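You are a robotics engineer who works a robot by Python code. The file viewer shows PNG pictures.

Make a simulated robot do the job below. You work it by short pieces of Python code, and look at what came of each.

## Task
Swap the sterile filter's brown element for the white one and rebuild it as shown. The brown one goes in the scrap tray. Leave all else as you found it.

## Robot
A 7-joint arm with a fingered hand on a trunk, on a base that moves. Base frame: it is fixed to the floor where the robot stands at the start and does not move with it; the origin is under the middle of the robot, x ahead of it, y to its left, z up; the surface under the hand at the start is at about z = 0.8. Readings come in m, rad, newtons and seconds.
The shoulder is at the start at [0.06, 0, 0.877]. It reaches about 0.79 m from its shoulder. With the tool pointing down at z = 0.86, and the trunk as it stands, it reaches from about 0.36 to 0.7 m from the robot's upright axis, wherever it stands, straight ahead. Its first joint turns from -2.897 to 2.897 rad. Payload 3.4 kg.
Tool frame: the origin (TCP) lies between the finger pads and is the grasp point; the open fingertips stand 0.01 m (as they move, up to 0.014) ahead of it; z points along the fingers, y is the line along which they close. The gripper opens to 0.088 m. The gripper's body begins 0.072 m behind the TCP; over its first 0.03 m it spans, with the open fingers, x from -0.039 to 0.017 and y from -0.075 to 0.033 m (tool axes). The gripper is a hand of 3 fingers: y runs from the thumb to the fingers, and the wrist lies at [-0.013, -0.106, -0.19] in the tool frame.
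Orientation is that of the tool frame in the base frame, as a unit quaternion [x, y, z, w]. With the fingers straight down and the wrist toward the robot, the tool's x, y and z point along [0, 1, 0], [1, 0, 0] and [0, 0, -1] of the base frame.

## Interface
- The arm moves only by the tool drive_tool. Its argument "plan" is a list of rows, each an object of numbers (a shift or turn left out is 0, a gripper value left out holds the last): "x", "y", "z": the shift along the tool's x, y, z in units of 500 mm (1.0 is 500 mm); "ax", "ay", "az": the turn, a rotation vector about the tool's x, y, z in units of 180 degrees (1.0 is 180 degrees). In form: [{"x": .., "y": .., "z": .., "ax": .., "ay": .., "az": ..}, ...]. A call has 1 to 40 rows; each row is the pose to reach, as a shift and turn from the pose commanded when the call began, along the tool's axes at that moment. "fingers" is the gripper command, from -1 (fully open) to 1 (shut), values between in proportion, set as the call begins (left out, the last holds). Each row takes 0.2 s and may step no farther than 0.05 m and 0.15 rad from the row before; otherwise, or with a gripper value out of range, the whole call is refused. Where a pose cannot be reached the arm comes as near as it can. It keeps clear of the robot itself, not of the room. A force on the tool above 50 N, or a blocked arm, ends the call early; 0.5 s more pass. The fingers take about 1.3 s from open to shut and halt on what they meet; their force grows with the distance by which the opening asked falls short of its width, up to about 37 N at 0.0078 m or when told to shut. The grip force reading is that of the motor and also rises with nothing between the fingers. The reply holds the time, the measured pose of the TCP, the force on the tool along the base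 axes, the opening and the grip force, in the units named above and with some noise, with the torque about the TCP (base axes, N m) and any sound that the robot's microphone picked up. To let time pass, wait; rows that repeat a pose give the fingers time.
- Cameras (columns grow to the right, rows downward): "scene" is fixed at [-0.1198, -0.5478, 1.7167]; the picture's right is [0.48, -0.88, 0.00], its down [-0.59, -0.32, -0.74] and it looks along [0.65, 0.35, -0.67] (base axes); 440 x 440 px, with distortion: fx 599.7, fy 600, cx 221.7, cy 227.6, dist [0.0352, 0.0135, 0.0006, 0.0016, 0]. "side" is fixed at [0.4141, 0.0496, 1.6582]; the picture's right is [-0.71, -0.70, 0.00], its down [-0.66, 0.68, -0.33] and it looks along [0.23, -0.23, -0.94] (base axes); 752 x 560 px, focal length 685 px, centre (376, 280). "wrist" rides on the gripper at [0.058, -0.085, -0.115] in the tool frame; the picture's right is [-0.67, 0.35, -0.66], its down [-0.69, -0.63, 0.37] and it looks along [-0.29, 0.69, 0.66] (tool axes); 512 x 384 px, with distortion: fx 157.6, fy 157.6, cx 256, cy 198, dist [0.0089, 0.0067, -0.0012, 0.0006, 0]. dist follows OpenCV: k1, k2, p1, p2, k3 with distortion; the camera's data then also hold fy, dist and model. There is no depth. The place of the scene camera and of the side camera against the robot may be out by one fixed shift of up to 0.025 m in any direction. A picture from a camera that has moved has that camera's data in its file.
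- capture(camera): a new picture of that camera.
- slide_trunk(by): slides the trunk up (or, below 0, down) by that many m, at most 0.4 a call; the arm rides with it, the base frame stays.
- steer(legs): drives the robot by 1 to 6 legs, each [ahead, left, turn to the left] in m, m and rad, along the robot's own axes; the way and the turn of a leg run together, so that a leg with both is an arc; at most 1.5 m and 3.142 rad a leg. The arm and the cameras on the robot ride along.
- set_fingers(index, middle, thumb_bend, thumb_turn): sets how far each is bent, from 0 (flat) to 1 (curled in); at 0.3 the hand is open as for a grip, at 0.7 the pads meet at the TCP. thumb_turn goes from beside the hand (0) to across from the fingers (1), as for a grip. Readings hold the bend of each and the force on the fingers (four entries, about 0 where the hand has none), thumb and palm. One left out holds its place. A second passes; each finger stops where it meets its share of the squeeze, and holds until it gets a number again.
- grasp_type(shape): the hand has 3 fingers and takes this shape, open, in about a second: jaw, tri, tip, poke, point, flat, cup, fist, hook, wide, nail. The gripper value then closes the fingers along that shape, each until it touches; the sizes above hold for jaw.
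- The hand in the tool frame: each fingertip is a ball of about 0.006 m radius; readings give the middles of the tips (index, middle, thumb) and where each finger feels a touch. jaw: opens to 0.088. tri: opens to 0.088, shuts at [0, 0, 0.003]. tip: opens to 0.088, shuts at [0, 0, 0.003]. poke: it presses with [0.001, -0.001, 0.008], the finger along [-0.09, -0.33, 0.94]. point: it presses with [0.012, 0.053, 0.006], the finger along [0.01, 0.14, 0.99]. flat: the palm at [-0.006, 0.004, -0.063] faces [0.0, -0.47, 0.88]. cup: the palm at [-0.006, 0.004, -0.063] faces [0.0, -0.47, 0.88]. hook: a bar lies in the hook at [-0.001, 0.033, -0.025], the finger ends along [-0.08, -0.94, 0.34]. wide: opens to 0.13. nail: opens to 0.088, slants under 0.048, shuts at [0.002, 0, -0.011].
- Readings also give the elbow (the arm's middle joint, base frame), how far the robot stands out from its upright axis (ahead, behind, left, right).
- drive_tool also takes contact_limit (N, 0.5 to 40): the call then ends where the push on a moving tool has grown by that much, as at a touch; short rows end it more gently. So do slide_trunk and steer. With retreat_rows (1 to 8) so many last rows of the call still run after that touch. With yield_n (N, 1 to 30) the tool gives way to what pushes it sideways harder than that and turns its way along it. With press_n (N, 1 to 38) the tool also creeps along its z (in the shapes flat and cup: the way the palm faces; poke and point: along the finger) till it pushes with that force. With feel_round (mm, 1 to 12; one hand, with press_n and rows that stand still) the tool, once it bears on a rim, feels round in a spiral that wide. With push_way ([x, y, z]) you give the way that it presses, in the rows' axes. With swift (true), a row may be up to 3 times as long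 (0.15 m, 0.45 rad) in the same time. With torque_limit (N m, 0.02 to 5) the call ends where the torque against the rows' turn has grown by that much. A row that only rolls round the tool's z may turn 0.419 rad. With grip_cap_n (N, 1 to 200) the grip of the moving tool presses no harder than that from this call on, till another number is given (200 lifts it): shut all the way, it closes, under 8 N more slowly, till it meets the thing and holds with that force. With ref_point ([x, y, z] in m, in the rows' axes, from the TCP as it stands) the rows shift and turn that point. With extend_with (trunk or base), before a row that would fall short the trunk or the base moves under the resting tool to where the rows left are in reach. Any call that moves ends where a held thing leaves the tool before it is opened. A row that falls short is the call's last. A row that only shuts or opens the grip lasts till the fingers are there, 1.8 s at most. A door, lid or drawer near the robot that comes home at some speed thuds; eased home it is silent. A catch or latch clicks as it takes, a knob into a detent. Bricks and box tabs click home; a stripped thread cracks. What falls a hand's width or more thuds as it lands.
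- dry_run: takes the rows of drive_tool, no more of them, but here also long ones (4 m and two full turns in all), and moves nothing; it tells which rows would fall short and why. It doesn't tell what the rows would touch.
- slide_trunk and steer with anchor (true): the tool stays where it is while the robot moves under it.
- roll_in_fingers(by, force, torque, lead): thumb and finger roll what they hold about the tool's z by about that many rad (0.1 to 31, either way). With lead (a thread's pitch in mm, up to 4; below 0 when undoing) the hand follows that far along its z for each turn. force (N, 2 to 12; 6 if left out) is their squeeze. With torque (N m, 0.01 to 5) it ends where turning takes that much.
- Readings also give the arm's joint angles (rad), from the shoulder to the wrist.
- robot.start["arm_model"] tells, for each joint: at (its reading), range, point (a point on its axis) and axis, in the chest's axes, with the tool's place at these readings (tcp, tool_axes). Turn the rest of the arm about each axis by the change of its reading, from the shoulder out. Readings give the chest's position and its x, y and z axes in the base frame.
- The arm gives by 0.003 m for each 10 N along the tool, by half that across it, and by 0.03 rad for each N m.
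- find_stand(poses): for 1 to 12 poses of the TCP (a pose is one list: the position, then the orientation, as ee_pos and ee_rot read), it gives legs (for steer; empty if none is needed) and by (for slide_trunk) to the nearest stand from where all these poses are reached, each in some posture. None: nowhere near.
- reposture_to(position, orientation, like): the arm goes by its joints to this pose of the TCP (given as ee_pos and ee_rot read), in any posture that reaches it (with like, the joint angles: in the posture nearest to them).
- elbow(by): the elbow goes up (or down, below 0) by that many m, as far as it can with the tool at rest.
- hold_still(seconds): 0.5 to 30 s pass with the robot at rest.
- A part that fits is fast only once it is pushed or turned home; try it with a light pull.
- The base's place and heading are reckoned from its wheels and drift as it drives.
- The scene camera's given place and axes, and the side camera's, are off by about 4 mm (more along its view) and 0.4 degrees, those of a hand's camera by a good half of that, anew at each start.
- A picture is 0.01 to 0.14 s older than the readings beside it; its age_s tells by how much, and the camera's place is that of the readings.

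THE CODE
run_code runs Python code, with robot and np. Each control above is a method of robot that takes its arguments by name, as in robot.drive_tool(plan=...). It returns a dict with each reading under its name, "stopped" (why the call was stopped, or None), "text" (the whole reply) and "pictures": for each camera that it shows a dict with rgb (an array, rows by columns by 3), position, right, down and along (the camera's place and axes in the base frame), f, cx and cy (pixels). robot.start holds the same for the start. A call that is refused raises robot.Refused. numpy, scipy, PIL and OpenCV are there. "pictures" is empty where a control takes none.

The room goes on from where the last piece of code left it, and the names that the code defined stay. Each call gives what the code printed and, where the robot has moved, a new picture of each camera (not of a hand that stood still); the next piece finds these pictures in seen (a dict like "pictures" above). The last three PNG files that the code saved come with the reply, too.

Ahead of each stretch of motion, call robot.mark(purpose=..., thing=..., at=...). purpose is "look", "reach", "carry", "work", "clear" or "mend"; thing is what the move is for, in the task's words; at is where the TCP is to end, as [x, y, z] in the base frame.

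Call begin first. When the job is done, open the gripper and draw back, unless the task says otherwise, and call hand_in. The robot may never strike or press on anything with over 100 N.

Request:
begin()

```text
The code runs in /workdir/runs/start0.
time_s: 0.0
ee_pos: [0.4349, -0.1088, 1.0072]
ee_rot: [0.707, 0.707, 0.0, 0.0]
ft_force: [-0.2, -0.6, 0.0]
wrist_torque: [-0.01, 0.01, 0.02]
grip_width: 0.0875
gripper_force: 0.0
shape: jaw
bend: [0.3, 0.3, 0.3, 0.97]
finger forces: [0.0, 0.0, 0.0, 0.0, 0.0, 0.1]
fingertips: [[0.0052, 0.0492, 0.0024], [-0.0094, 0.0502, 0.0028], [0.0008, -0.0505, 0.0012]]
joint angles: [-0.009, -0.188, -0.37, 1.67, 0.18, 1.047, -0.417]
elbow: [0.0441, -0.0098, 1.1402]
trunk travel left (down, up): [-0.35, 0.24]
robot x, y, heading: [-0.0002, -0.0034, 0.002]
stands out: [0.498, 0.245, 0.238, 0.236]
chest position: [-0.0005, 0.0005, 0.8768]
chest axes: [[1.0, 0.0, 0.0006], [0.0, 1.0, -0.0004], [-0.0006, 0.0004, 1.0]]
at 0 s; pictures: scene, wrist, side
```

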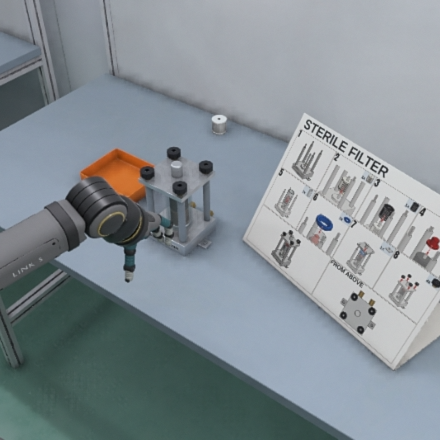

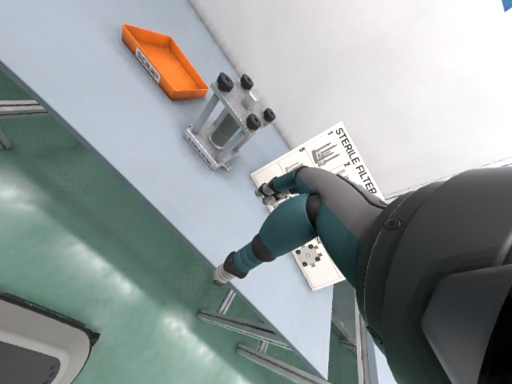

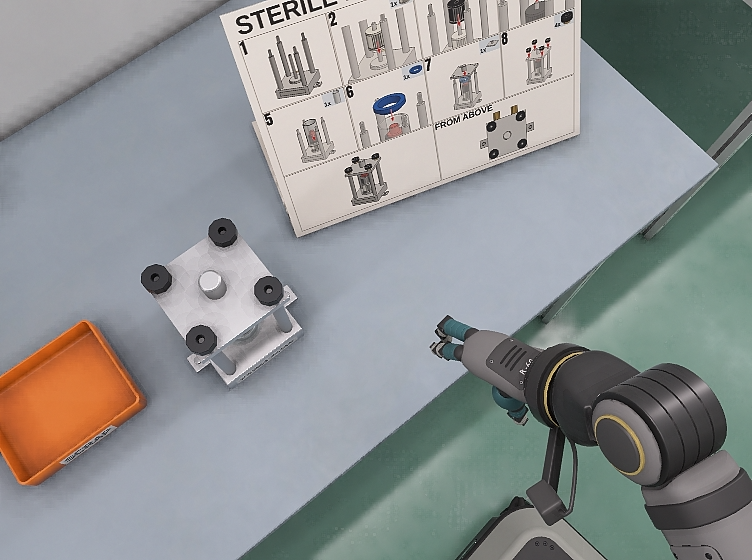

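```python
from PIL import Image
import cv2, os
print(robot.start.keys())
print(robot.start['arm_model'])
P=robot.start['pictures']
for k,v in P.items():
    print(k,{a:(b if a!='rgb' else b.shape) for a,b in v.items()})
def crop(img,x0,y0,x1,y1,s,name):
    im=Image.fromarray(img[y0:y1,x0:x1]).resize((int((x1-x0)*s),int((y1-y0)*s)),Image.LANCZOS); im.save(name)
crop(P['side']['rgb'],210,0,600,245,3.5,'a.png')
crop(P['scene']['rgb'],235,105,440,375,5,'b.png')
crop(P['scene']['rgb'],70,100,245,270,7,'c.png')
```

```text
dict_keys(['stopped', 'text', 'time_s', 'ee_pos', 'ee_rot', 'ft_force', 'wrist_torque', 'grip_width', 'gripper_force', 'shape', 'bend', 'finger forces', 'fingertips', 'joint angles', 'elbow', 'trunk travel left (down, up)', 'robot x, y, heading', 'stands out', 'chest position', 'chest axes', 'pictures', 'arm_model'])
{'at': [-0.0096, -0.18867, -0.37001, 1.66976, 0.17907, 1.04702, -0.41731], 'range': [[-2.86234, 2.86234], [-1.46608, 2.05949], [-2.56563, 2.56563], [0.03491, 2.56563], [-2.86234, 2.86234], [-2.00713, 2.00713], [-3.00197, 3.00197]], 'point': [[0.0604, -0.0003, -0.1532], [0.0605, -0.0003, 0.0003], [0.0459, -0.0005, 0.0771], [0.0433, -0.013, 0.2621], [0.1328, -0.0491, 0.3037], [0.3299, -0.1233, 0.3198], [0.372, -0.1233, 0.2639]], 'axis': [[-0.0006, 0.0004, -1.0], [-0.0096, 1.0, 0.0004], [-0.1871, -0.0022, 0.9823], [0.3463, 0.9356, 0.068], [0.9333, -0.351, 0.0763], [0.3238, 0.9141, 0.244], [0.6013, 0.0003, -0.799]], 'slides': [False, False, False, False, False, False, False], 'tcp': [0.4357, -0.1105, 0.13], 'tool_axes': [[0.0, 1.0, 0.0003], [1.0, 0.0, -0.0006], [-0.0006, 0.0003, -1.0]]}
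scene {'position': array([-0.1198, -0.5478,  1.7167]), 'right': array([ 0.4783, -0.8782,  0.    ]), 'down': array([-0.5908, -0.3218, -0.7398]), 'along': array([ 0.6497,  0.3539, -0.6728]), 'f': 599.7, 'cx': 221.7, 'cy': 227.6, 'fy': 600.0, 'dist': array([0.0352, 0.0135, 0.0006, 0.0016, 0.    ]), 'model': 'radial', 'age_s': 0.102, 'rgb': (440, 440, 3)}
wrist {'position': array([ 0.3475, -0.0518,  1.1216]), 'right': array([ 0.3494, -0.6696,  0.6554]), 'down': array([-0.6287, -0.6862, -0.3659]), 'along': array([ 0.6948, -0.2842, -0.6607]), 'f': 157.6, 'cx': 256.0, 'cy': 198.0, 'fy': 157.6, 'dist': array([ 0.0089,  0.0067, -0.0012,  0.0006,  0.    ]), 'model': 'radial', 'age_s': 0.09, 'rgb': (384, 512, 3)}
side {'position': array([0.4141, 0.0496, 1.6582]), 'right': array([-0.7147, -0.6994,  0.    ]), 'down': array([-0.6606,  0.675 , -0.3286]), 'along': array([ 0.2299, -0.2349, -0.9445]), 'f': 685.0, 'cx': 376.0, 'cy': 280.0, 'age_s': 0.08, 'rgb': (560, 752, 3)}
at 0 s; pictures: a.png, b.png, c.png
```

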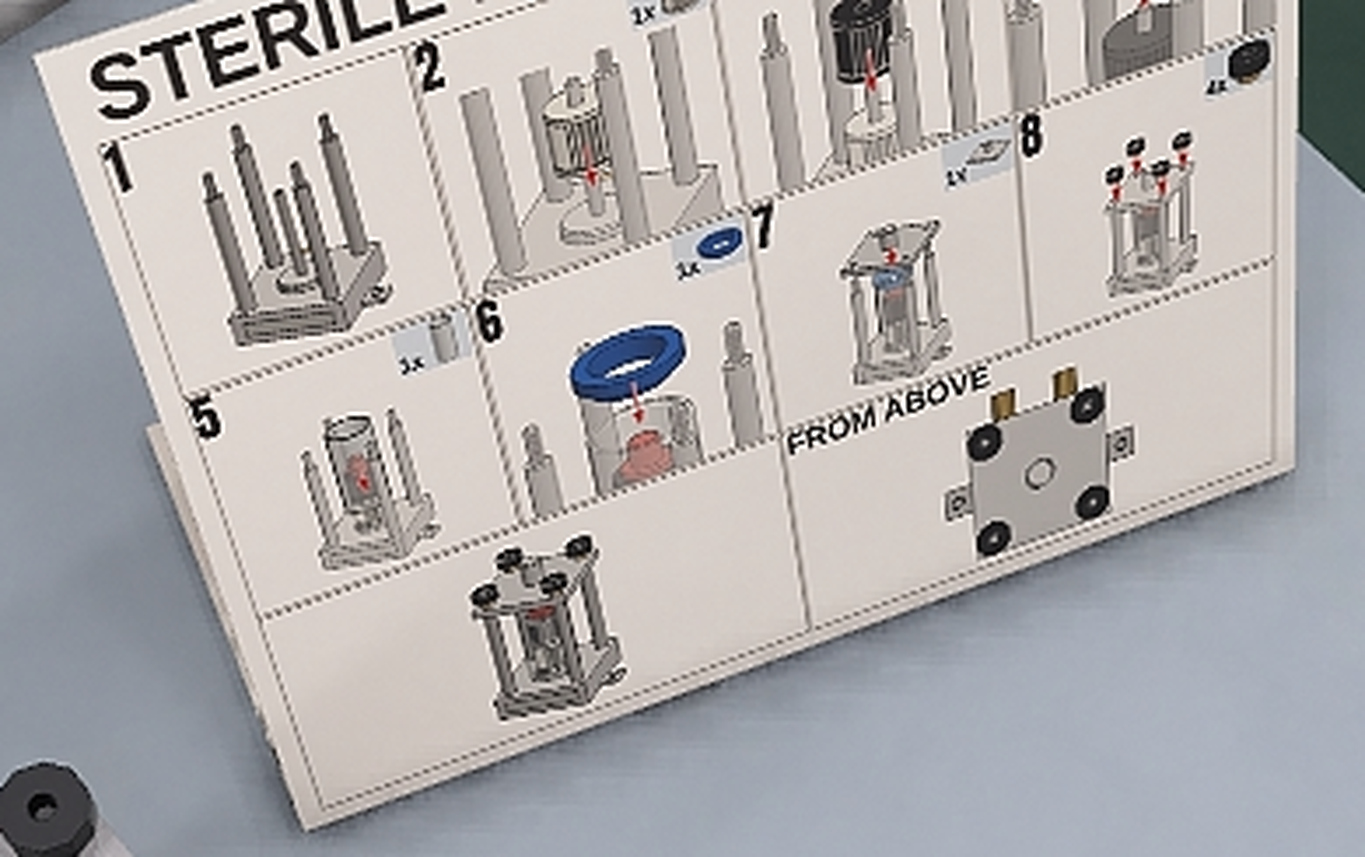

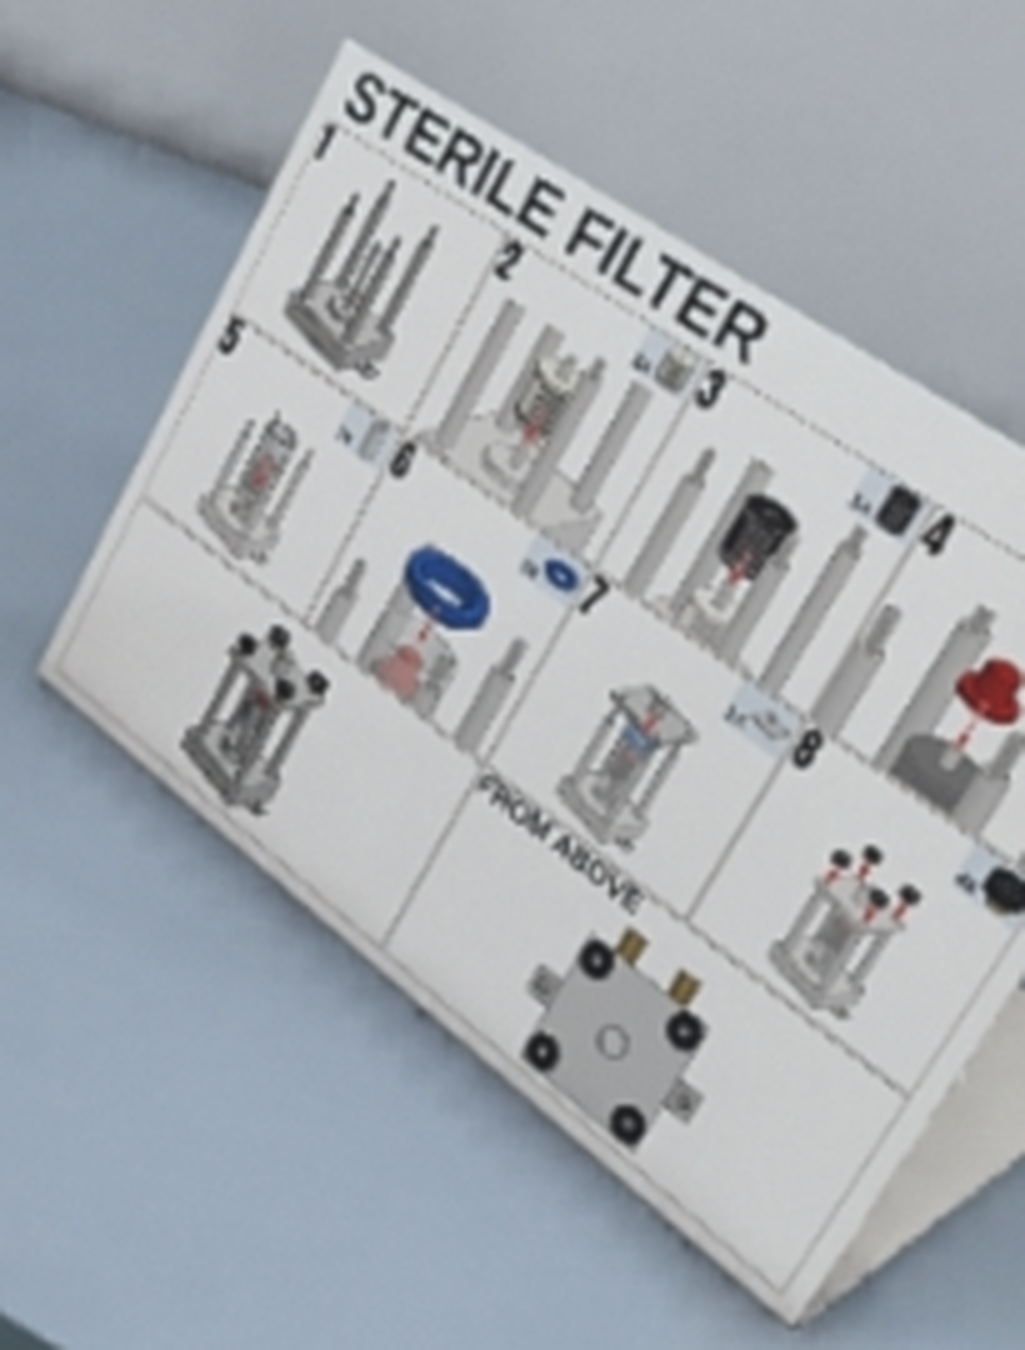

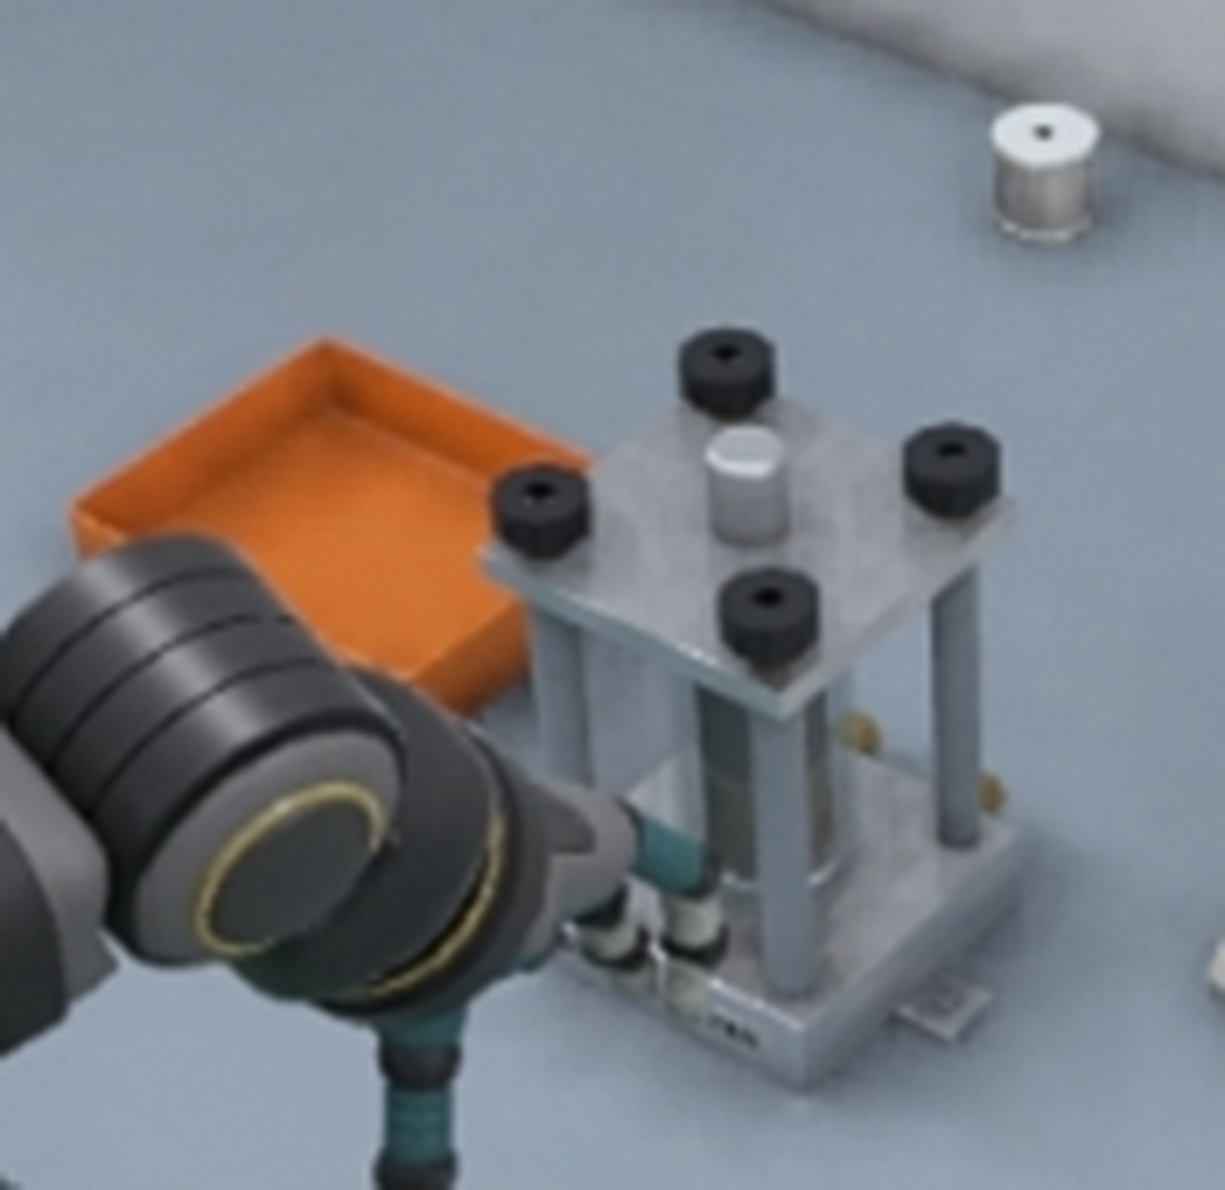

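```python
r=robot.capture(camera='side'); print(r['text'], r.keys())
def avg(cam,n=8):
    acc=None
    for i in range(n):
        p=robot.capture(camera=cam)['pictures'][cam]
        a=p['rgb'].astype(float); acc=a if acc is None else acc+a
    p=dict(p); p['rgb']=np.clip(acc/n+0.5,0,255).astype(np.uint8); return p
S0=avg('side'); C0=avg('scene'); W0=avg('wrist')
crop(S0['rgb'],125,200,325,400,6,'a.png')
crop(W0['rgb'],110,10,300,180,7,'b.png')
crop(S0['rgb'],320,0,590,110,5,'c.png')
```

```text
taken dict_keys(['stopped', 'text', 'taken', 'pictures'])
at 0 s; pictures: a.png, b.png, c.png
```

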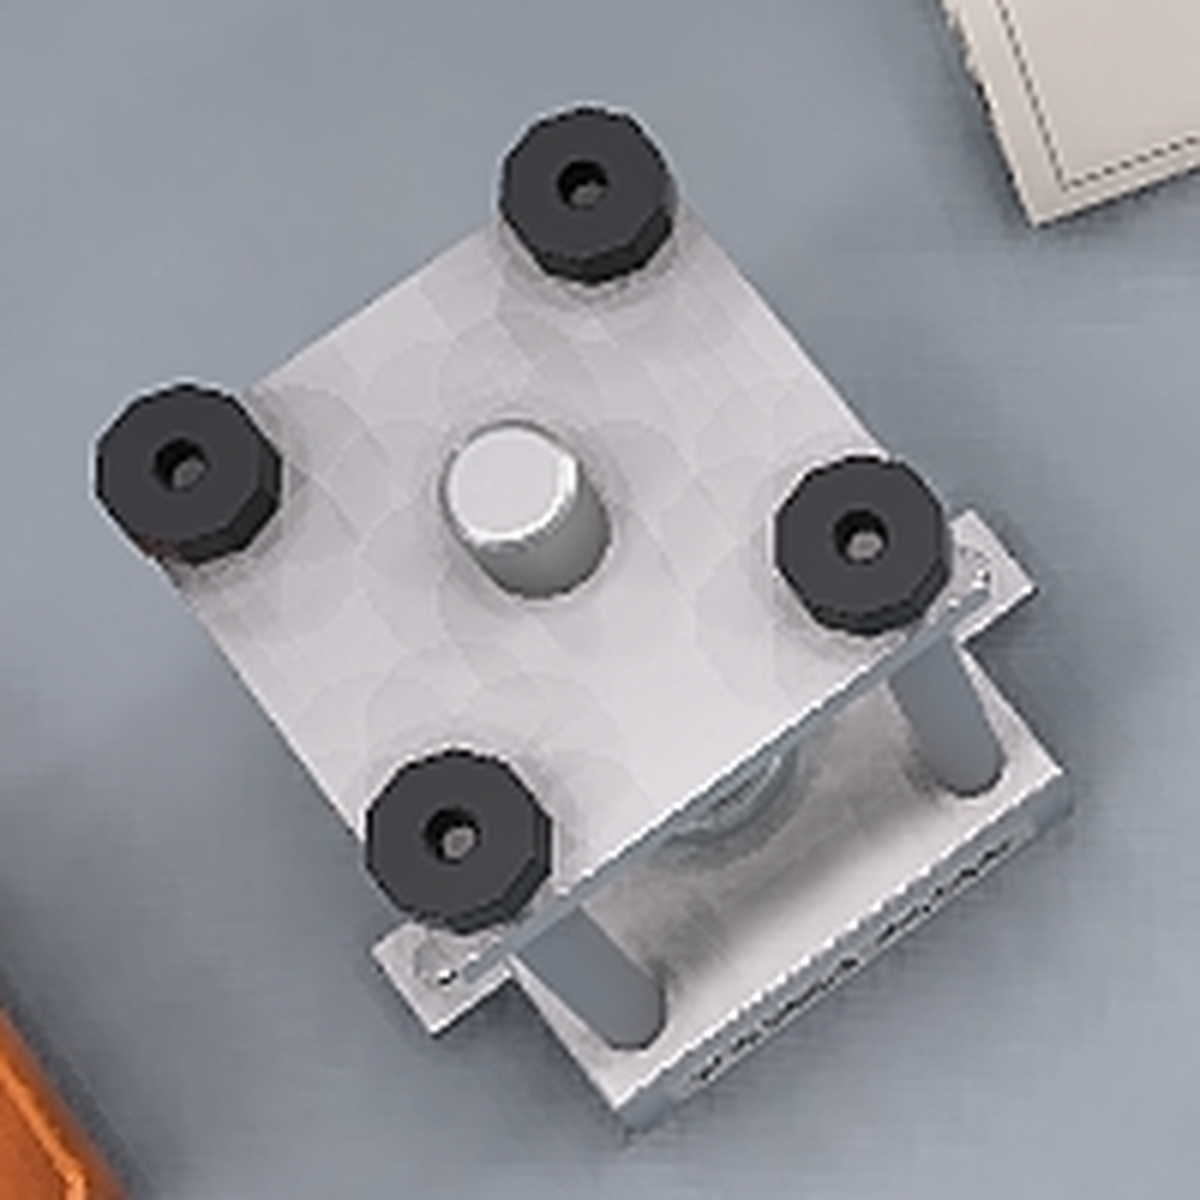

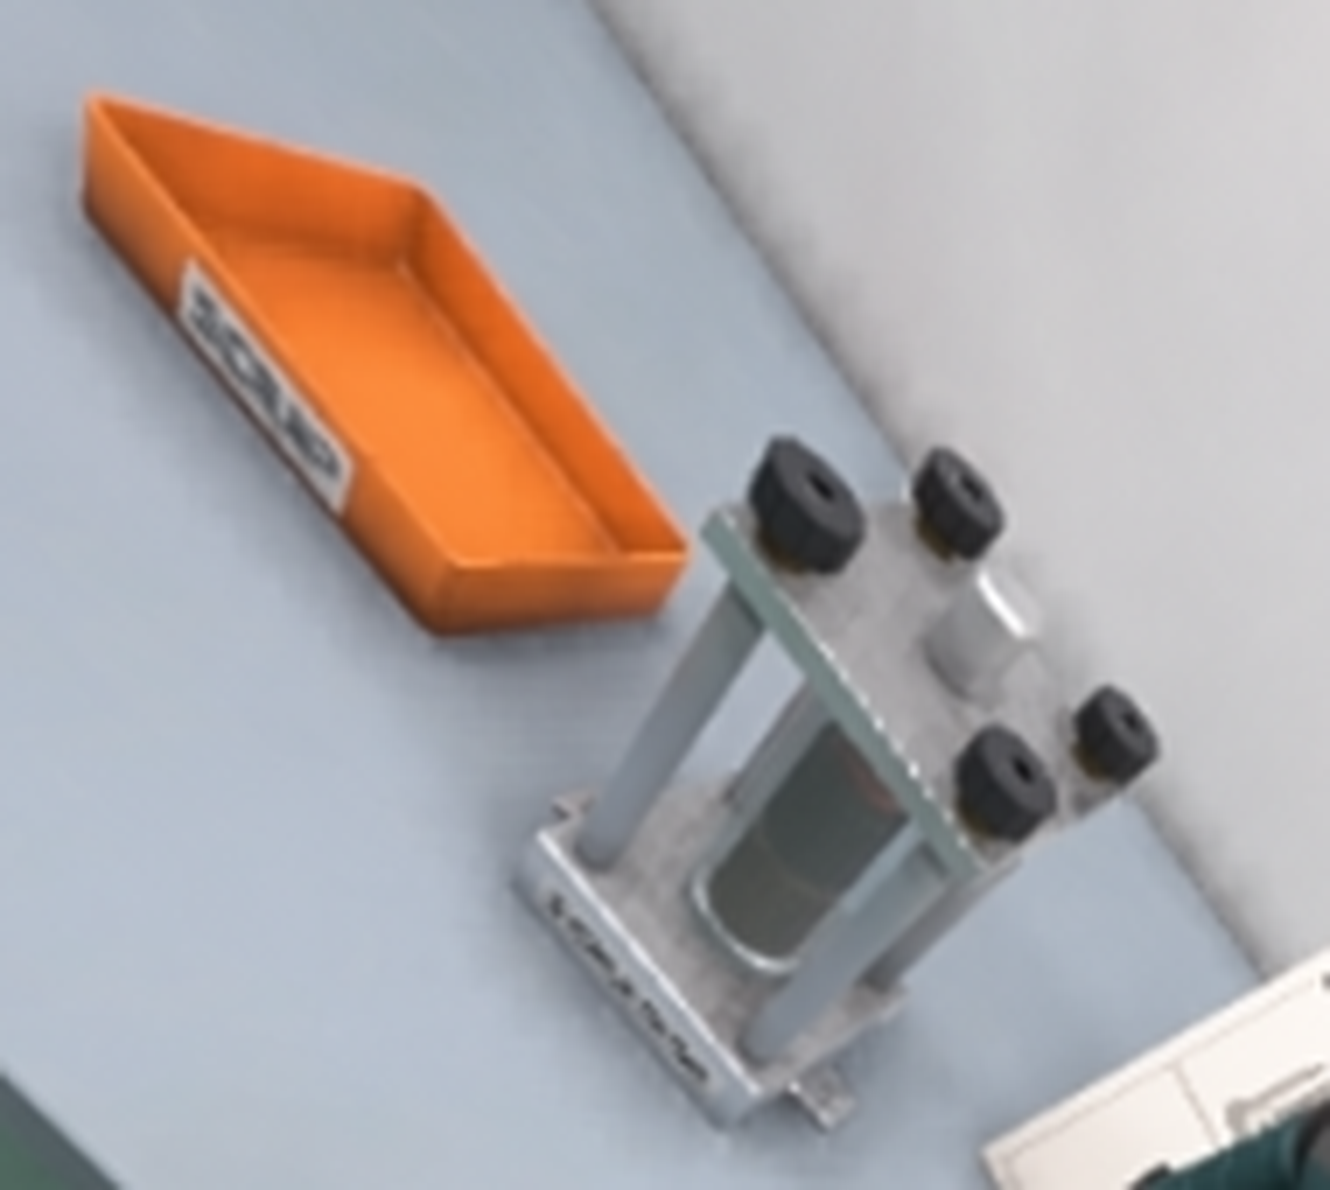

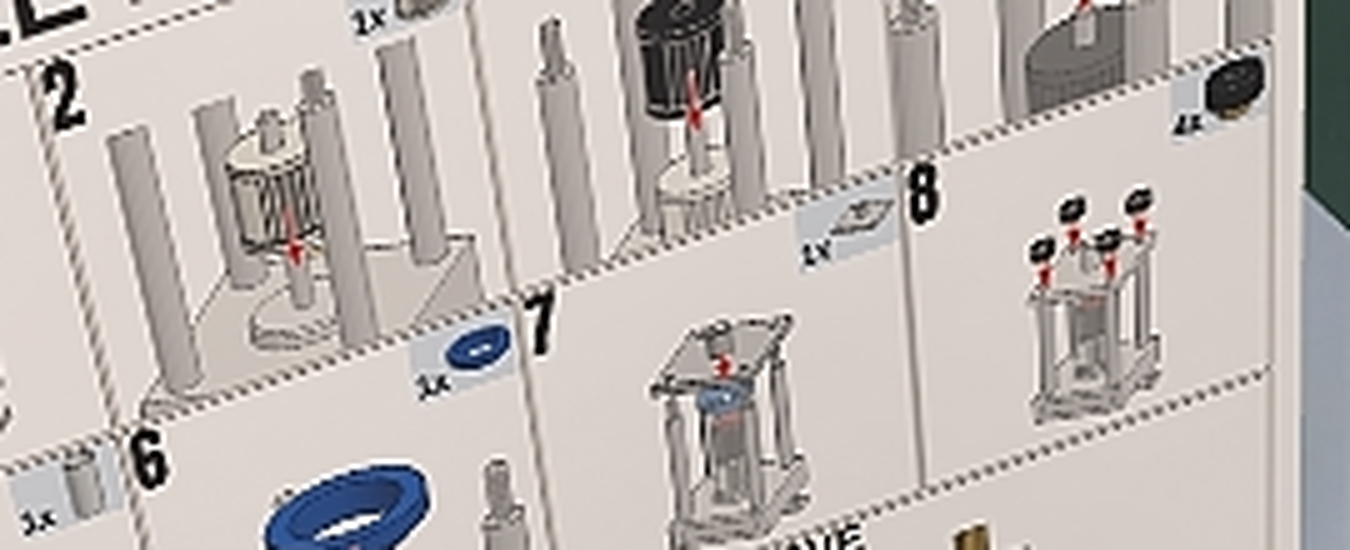

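```python
from scipy.spatial.transform import Rotation as Rot
from scipy.optimize import least_squares
np.set_printoptions(precision=4,suppress=True,linewidth=160)
def Kd(p):
    K=np.array([[p['f'],0,p['cx']],[0,p.get('fy',p['f']),p['cy']],[0,0,1.]])
    d=np.array(p.get('dist',np.zeros(5)),float); return K,d
def camR(p): return np.array([p['right'],p['down'],p['along']],float)
def ray(p,uv):
    K,d=Kd(p); n=cv2.undistortPoints(np.array([[uv]],float),K,d)[0,0]
    v=camR(p).T@np.array([n[0],n[1],1.]); return np.array(p['position'],float),v/np.linalg.norm(v)
def proj(p,X):
    X=np.atleast_2d(np.array(X,float)); K,d=Kd(p); c=(X-p['position'])@camR(p).T
    x=c[:,0]/c[:,2]; y=c[:,1]/c[:,2]; r2=x*x+y*y
    k=1+d[0]*r2+d[1]*r2**2+d[4]*r2**3
    xd=x*k+2*d[2]*x*y+d[3]*(r2+2*x*x); yd=y*k+d[2]*(r2+2*y*y)+2*d[3]*x*y
    return np.stack([K[0,0]*xd+K[0,2],K[1,1]*yd+K[1,2]],1)
def onz(p,uv,z):
    o,v=ray(p,uv); return o+v*(z-o[2])/v[2]
def tri(obs):
    A=np.zeros((3,3)); b=np.zeros(3)
    for p,uv in obs:
        o,v=ray(p,uv); M=np.eye(3)-np.outer(v,v); A+=M; b+=M@o
    X=np.linalg.solve(A,b)
    return X,[ (proj(p,X)[0]-uv).round(2) for p,uv in obs]
def uc(X,Y,x0,y0,s): return np.array([x0+X/s-0.5,y0+Y/s-0.5])
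side={'NL':(452,832),'FL':(180,463),'FR':(582,184),'NR':(860,535),'K':(508,483)}
scene={'NL':(540,490),'FL':(726,353),'FR':(952,449),'NR':(768,596),'K':(744,450)}
wr={'NL':(822,485),'FL':(968,492),'FR':(1130,727),'NR':(1022,767),'K':(1010,600)}
for k in side:
    a=(S0,uc(*side[k],125,200,6)); b=(C0,uc(*scene[k],70,100,7)); c=(W0,uc(*wr[k],110,10,7))
    print(k,'side+scene',*tri([a,b]),'| side+wrist',*tri([a,c]),'| all',tri([a,b,c])[0])
# base corner near right bottom
print(tri([(S0,uc(1072,812,125,200,6)),(C0,uc(803,1093,70,100,7))]))
print(tri([(S0,uc(1060,772,125,200,6)),(C0,uc(803,1030,70,100,7))]))
# sheet corner
print(tri([(S0,uc(1037,226,125,200,6)),(C0,uc(40,675,235,105,5))]))
# lid corner NR top
print(tri([(S0,uc(985,580,125,200,6)),(C0,uc(783,692,70,100,7))]))
for z in (0.8,0.83): print(onz(C0,uc(1044,132,70,100,7),z))
```

```text
NL side+scene [0.6605 0.0505 0.9906] [array([-0.06, -1.18]), array([-0.53,  0.24])] | side+wrist [0.6656 0.0506 0.9751] [array([ 0.3 , -0.65]), array([-0.32, -0.26])] | all [0.6646 0.0515 0.9807]
FL side+scene [0.7444 0.0402 0.99  ] [array([-0.11, -1.43]), array([-0.62,  0.35])] | side+wrist [0.7521 0.0406 0.9719] [array([ 0.15, -0.27]), array([-0.09, -0.09])] | all [0.7507 0.0418 0.9781]
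FR side+scene [ 0.7345 -0.0432  0.9898] [array([-0.16, -1.67]), array([-0.75,  0.46])] | side+wrist [ 0.7414 -0.0446  0.9721] [array([ 0.05, -0.09]), array([-0.02, -0.02])] | all [ 0.7397 -0.0428  0.9788]
NR side+scene [ 0.6504 -0.0327  0.9902] [array([-0.08, -1.05]), array([-0.49,  0.26])] | side+wrist [ 0.6549 -0.0337  0.975 ] [array([-0.12,  0.12]), array([0.1 , 0.07])] | all [ 0.6536 -0.0322  0.9811]
K side+scene [0.6975 0.0039 0.9974] [array([-0.07, -0.95]), array([-0.43,  0.23])] | side+wrist [0.7038 0.0033 0.9809] [array([ 0.02, -0.06]), array([ 0., -0.])] | all [0.7022 0.0047 0.9869]
(array([ 0.6355, -0.044 ,  0.8129]), [array([-0.08, -1.14]), array([-0.61,  0.28])])
(array([ 0.6363, -0.0451,  0.8395]), [array([-0.07, -0.99]), array([-0.52,  0.24])])
(array([ 0.7379, -0.1311,  0.8143]), [array([-0.1 , -1.06]), array([-0.56,  0.33])])
(array([ 0.6358, -0.0451,  0.9708]), [array([-0.11, -1.43]), array([-0.69,  0.35])])
[1.1656 0.1624 0.8   ]
[1.1236 0.1391 0.83  ]
at 0 s; pictures: none, as the robot has not moved
```

```python
st=robot.start
def pose(r): return np.array(r['ee_pos'],float), Rot.from_quat(r['ee_rot']).as_matrix()
p0,R0=pose(st)
tips=p0+np.array(st['fingertips'])@R0.T
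print(tips)
from PIL import ImageDraw
def cropm(p,x0,y0,x1,y1,s,name,pts=None,col='red',rad=3):
    img=p['rgb']
    im=Image.fromarray(img[y0:y1,x0:x1]).resize((int((x1-x0)*s),int((y1-y0)*s)),Image.LANCZOS)
    if pts is not None:
        d=ImageDraw.Draw(im)
        for u in proj(p,pts):
            X=(u[0]+0.5-x0)*s; Y=(u[1]+0.5-y0)*s
            d.ellipse([X-rad,Y-rad,X+rad,Y+rad],fill=col)
    if name: im.save(name)
    return im
cropm(S0,410,300,560,440,7,'a.png',tips)
cropm(C0,100,200,200,300,9,'b.png',tips)
cropm(W0,0,0,512,384,2.5,'c.png',tips)
z=0.813
for n,p,uv in [('edge1',S0,(237,559)),('edge2',S0,(470,370)),('corner',S0,(718,166)),('rightedge',S0,(582,40)),('back',S0,(0,140)),('back',S0,(225,3)),('sheetL',S0,(297,237)),('sheetR',S0,(579,133)),('sheetback',S0,(253,122)),
   ('cback',C0,(110,74)),('cback2',C0,(285,140)),('cfront',C0,(50,262)),('cfront2',C0,(310,439)),('cleft',C0,(0,132)),('elem',C0,(219,131))]:
    print(n,onz(p,uv,z))
for uv in [(90,321),(146,400),(25,485)]: print('tray',onz(S0,uv,0.84))
for uv in [(116,148),(80,172),(128,197),(155,167)]: print('trayC',onz(C0,uv,0.84))
```

```text
[[ 0.4841 -0.1036  1.0048]
 [ 0.4851 -0.1182  1.0044]
 [ 0.3844 -0.108   1.006 ]]
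edge1 [0.4971 0.1922 0.813 ]
edge2 [ 0.4526 -0.1577  0.813 ]
corner [ 0.398  -0.6119  0.813 ]
rightedge [ 0.6652 -0.6451  0.813 ]
back [1.1436 0.0602 0.813 ]
back [ 1.0958 -0.3187  0.813 ]
sheetL [ 0.7378 -0.1303  0.813 ]
sheetR [ 0.5687 -0.5181  0.813 ]
sheetback [ 0.9109 -0.2082  0.813 ]
cback [1.2093 0.5715 0.813 ]
cback2 [ 1.138  -0.0546  0.813 ]
cfront [0.4858 0.1934 0.813 ]
cfront2 [ 0.3775 -0.4383  0.813 ]
cleft [0.8033 0.6373 0.813 ]
elem [1.092  0.1207 0.813 ]
tray [0.8289 0.1324 0.84  ]
tray [0.7033 0.1461 0.84  ]
tray [0.7267 0.305  0.84  ]
trayC [0.8622 0.2931 0.84  ]
trayC [0.7383 0.3096 0.84  ]
trayC [0.7155 0.1528 0.84  ]
trayC [0.842  0.1618 0.84  ]
at 0 s; pictures: a.png, b.png, c.png
```

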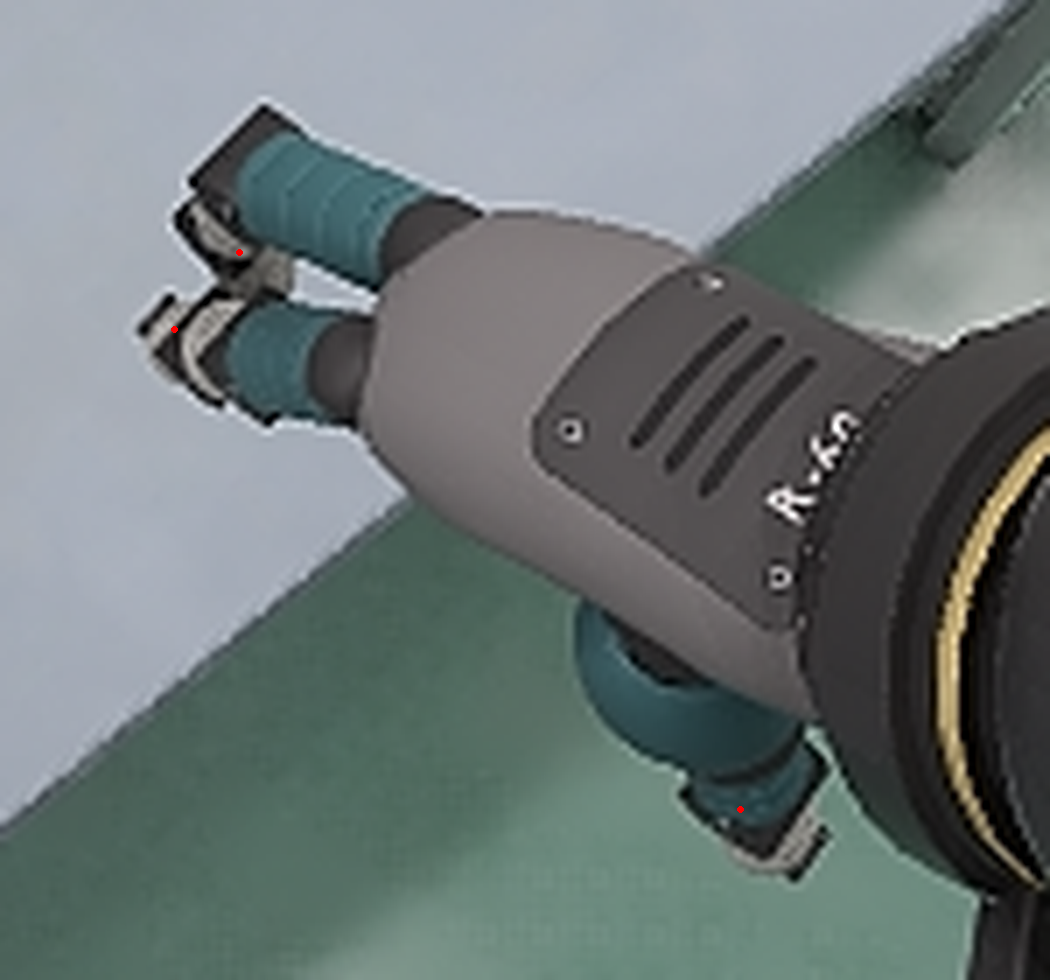

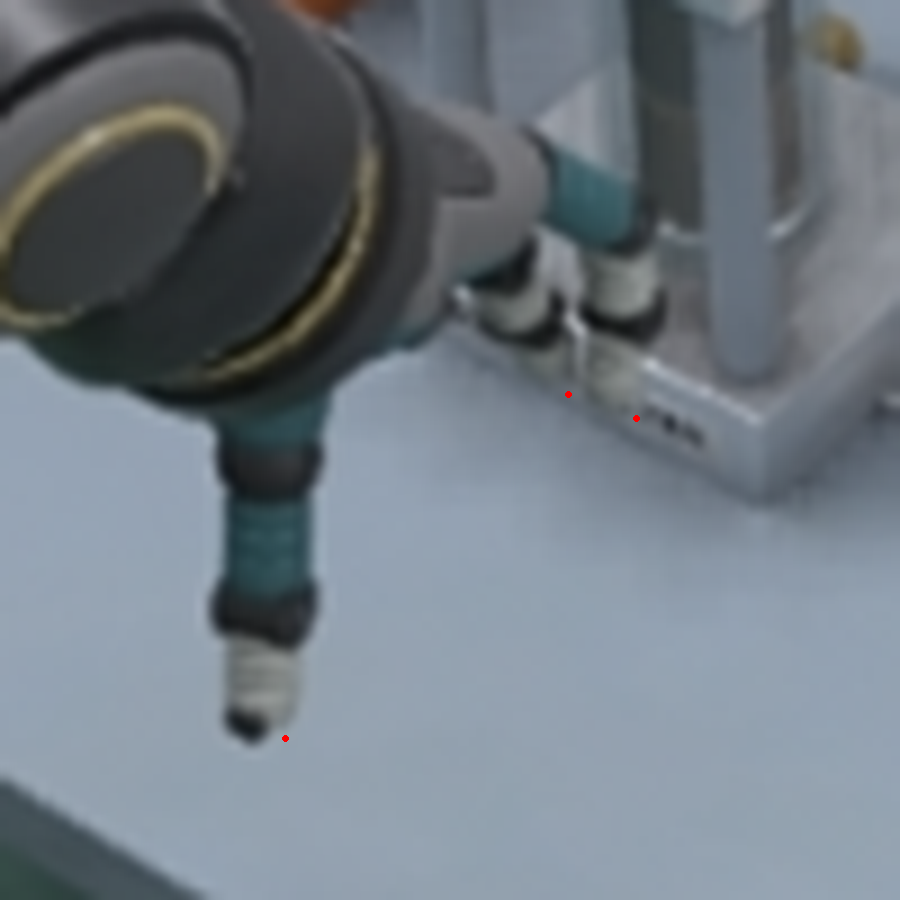

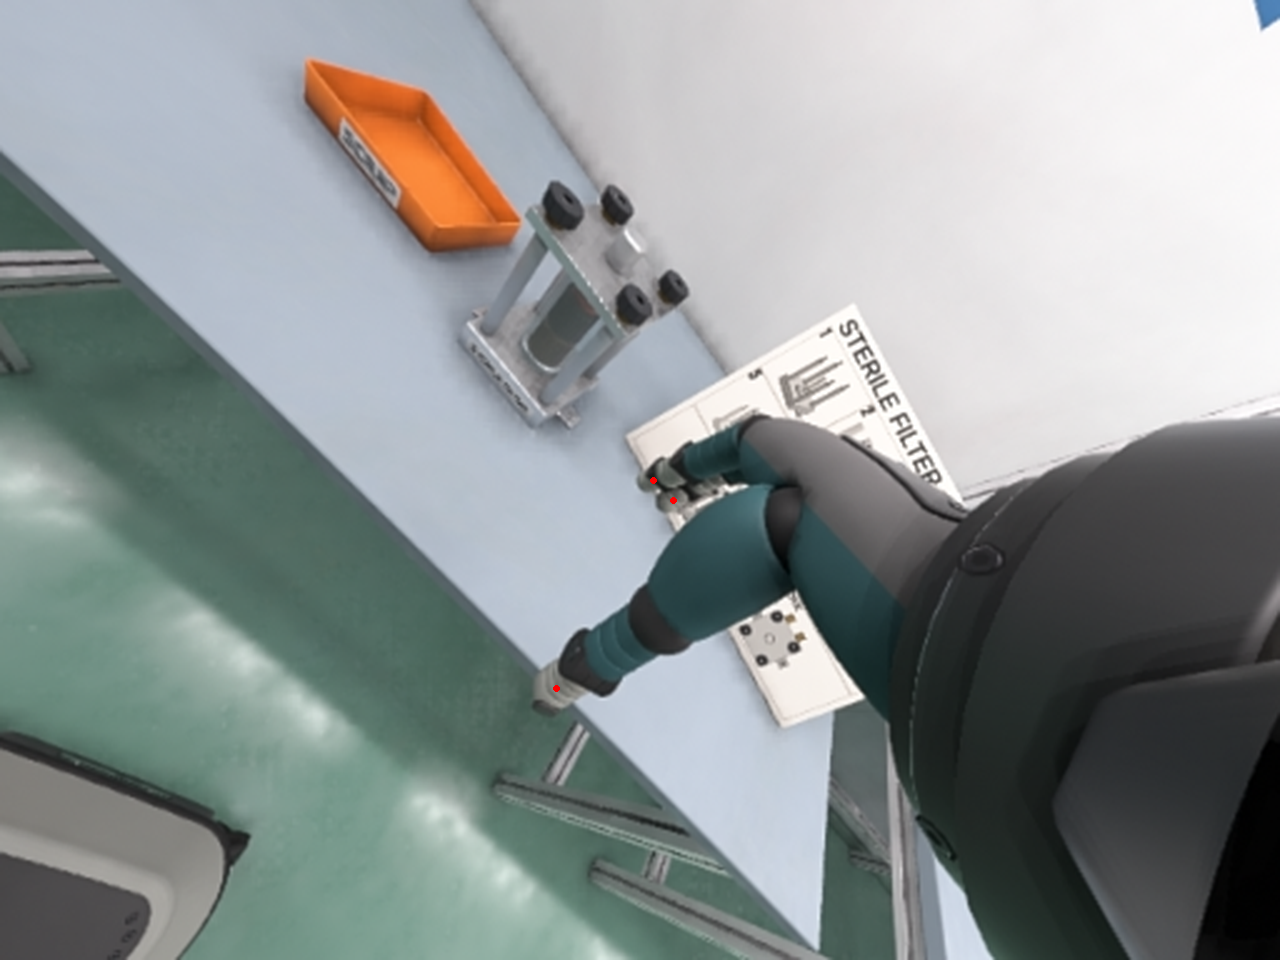

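```python
AM=st['arm_model']
def Rdown(yaw_deg):
    return Rot.from_euler('z',yaw_deg,degrees=True).as_matrix()@np.array([[0,1,0],[1,0,0],[0,0,-1.]]).T
def q_of(R): return Rot.from_matrix(R).as_quat()
def P7(p,R): return [float(a) for a in list(p)+list(q_of(R))]
Rf=Rdown(-7)
for name,ps in [('white',[P7([1.097,0.12,0.825],Rdown(10))]),
                ('white0',[P7([1.097,0.12,0.825],Rdown(-7))]),
                ('filter',[P7([0.70,0.005,0.85],Rf),P7([0.75,0.04,1.05],Rf),P7([0.6,-0.15,0.81],Rf)]),
                ('both',[P7([1.097,0.12,0.825],Rdown(5)),P7([0.70,0.005,0.85],Rf),P7([0.75,0.04,1.05],Rf)])]:
    try:
        r=robot.find_stand(poses=ps); print(name,r['text'])
    except Exception as e: print(name,e)
cropm(S0,430,400,752,560,4,'a.png')
cropm(C0,0,180,220,440,4,'b.png')
cropm(C0,195,100,245,150,18,'c.png')
```

```text
white legs: [[0.525, 0.15, 0.0]]
by: -0.1
white0 legs: [[0.525, 0.15, 0.0]]
by: -0.1
filter legs: [[0.225, 0.0, 0.0]]
by: 0.1
both legs: [[0.525, 0.15, 0.0]]
by: -0.1
at 0 s; pictures: scene, wrist, side, a.png, b.png, c.png
```

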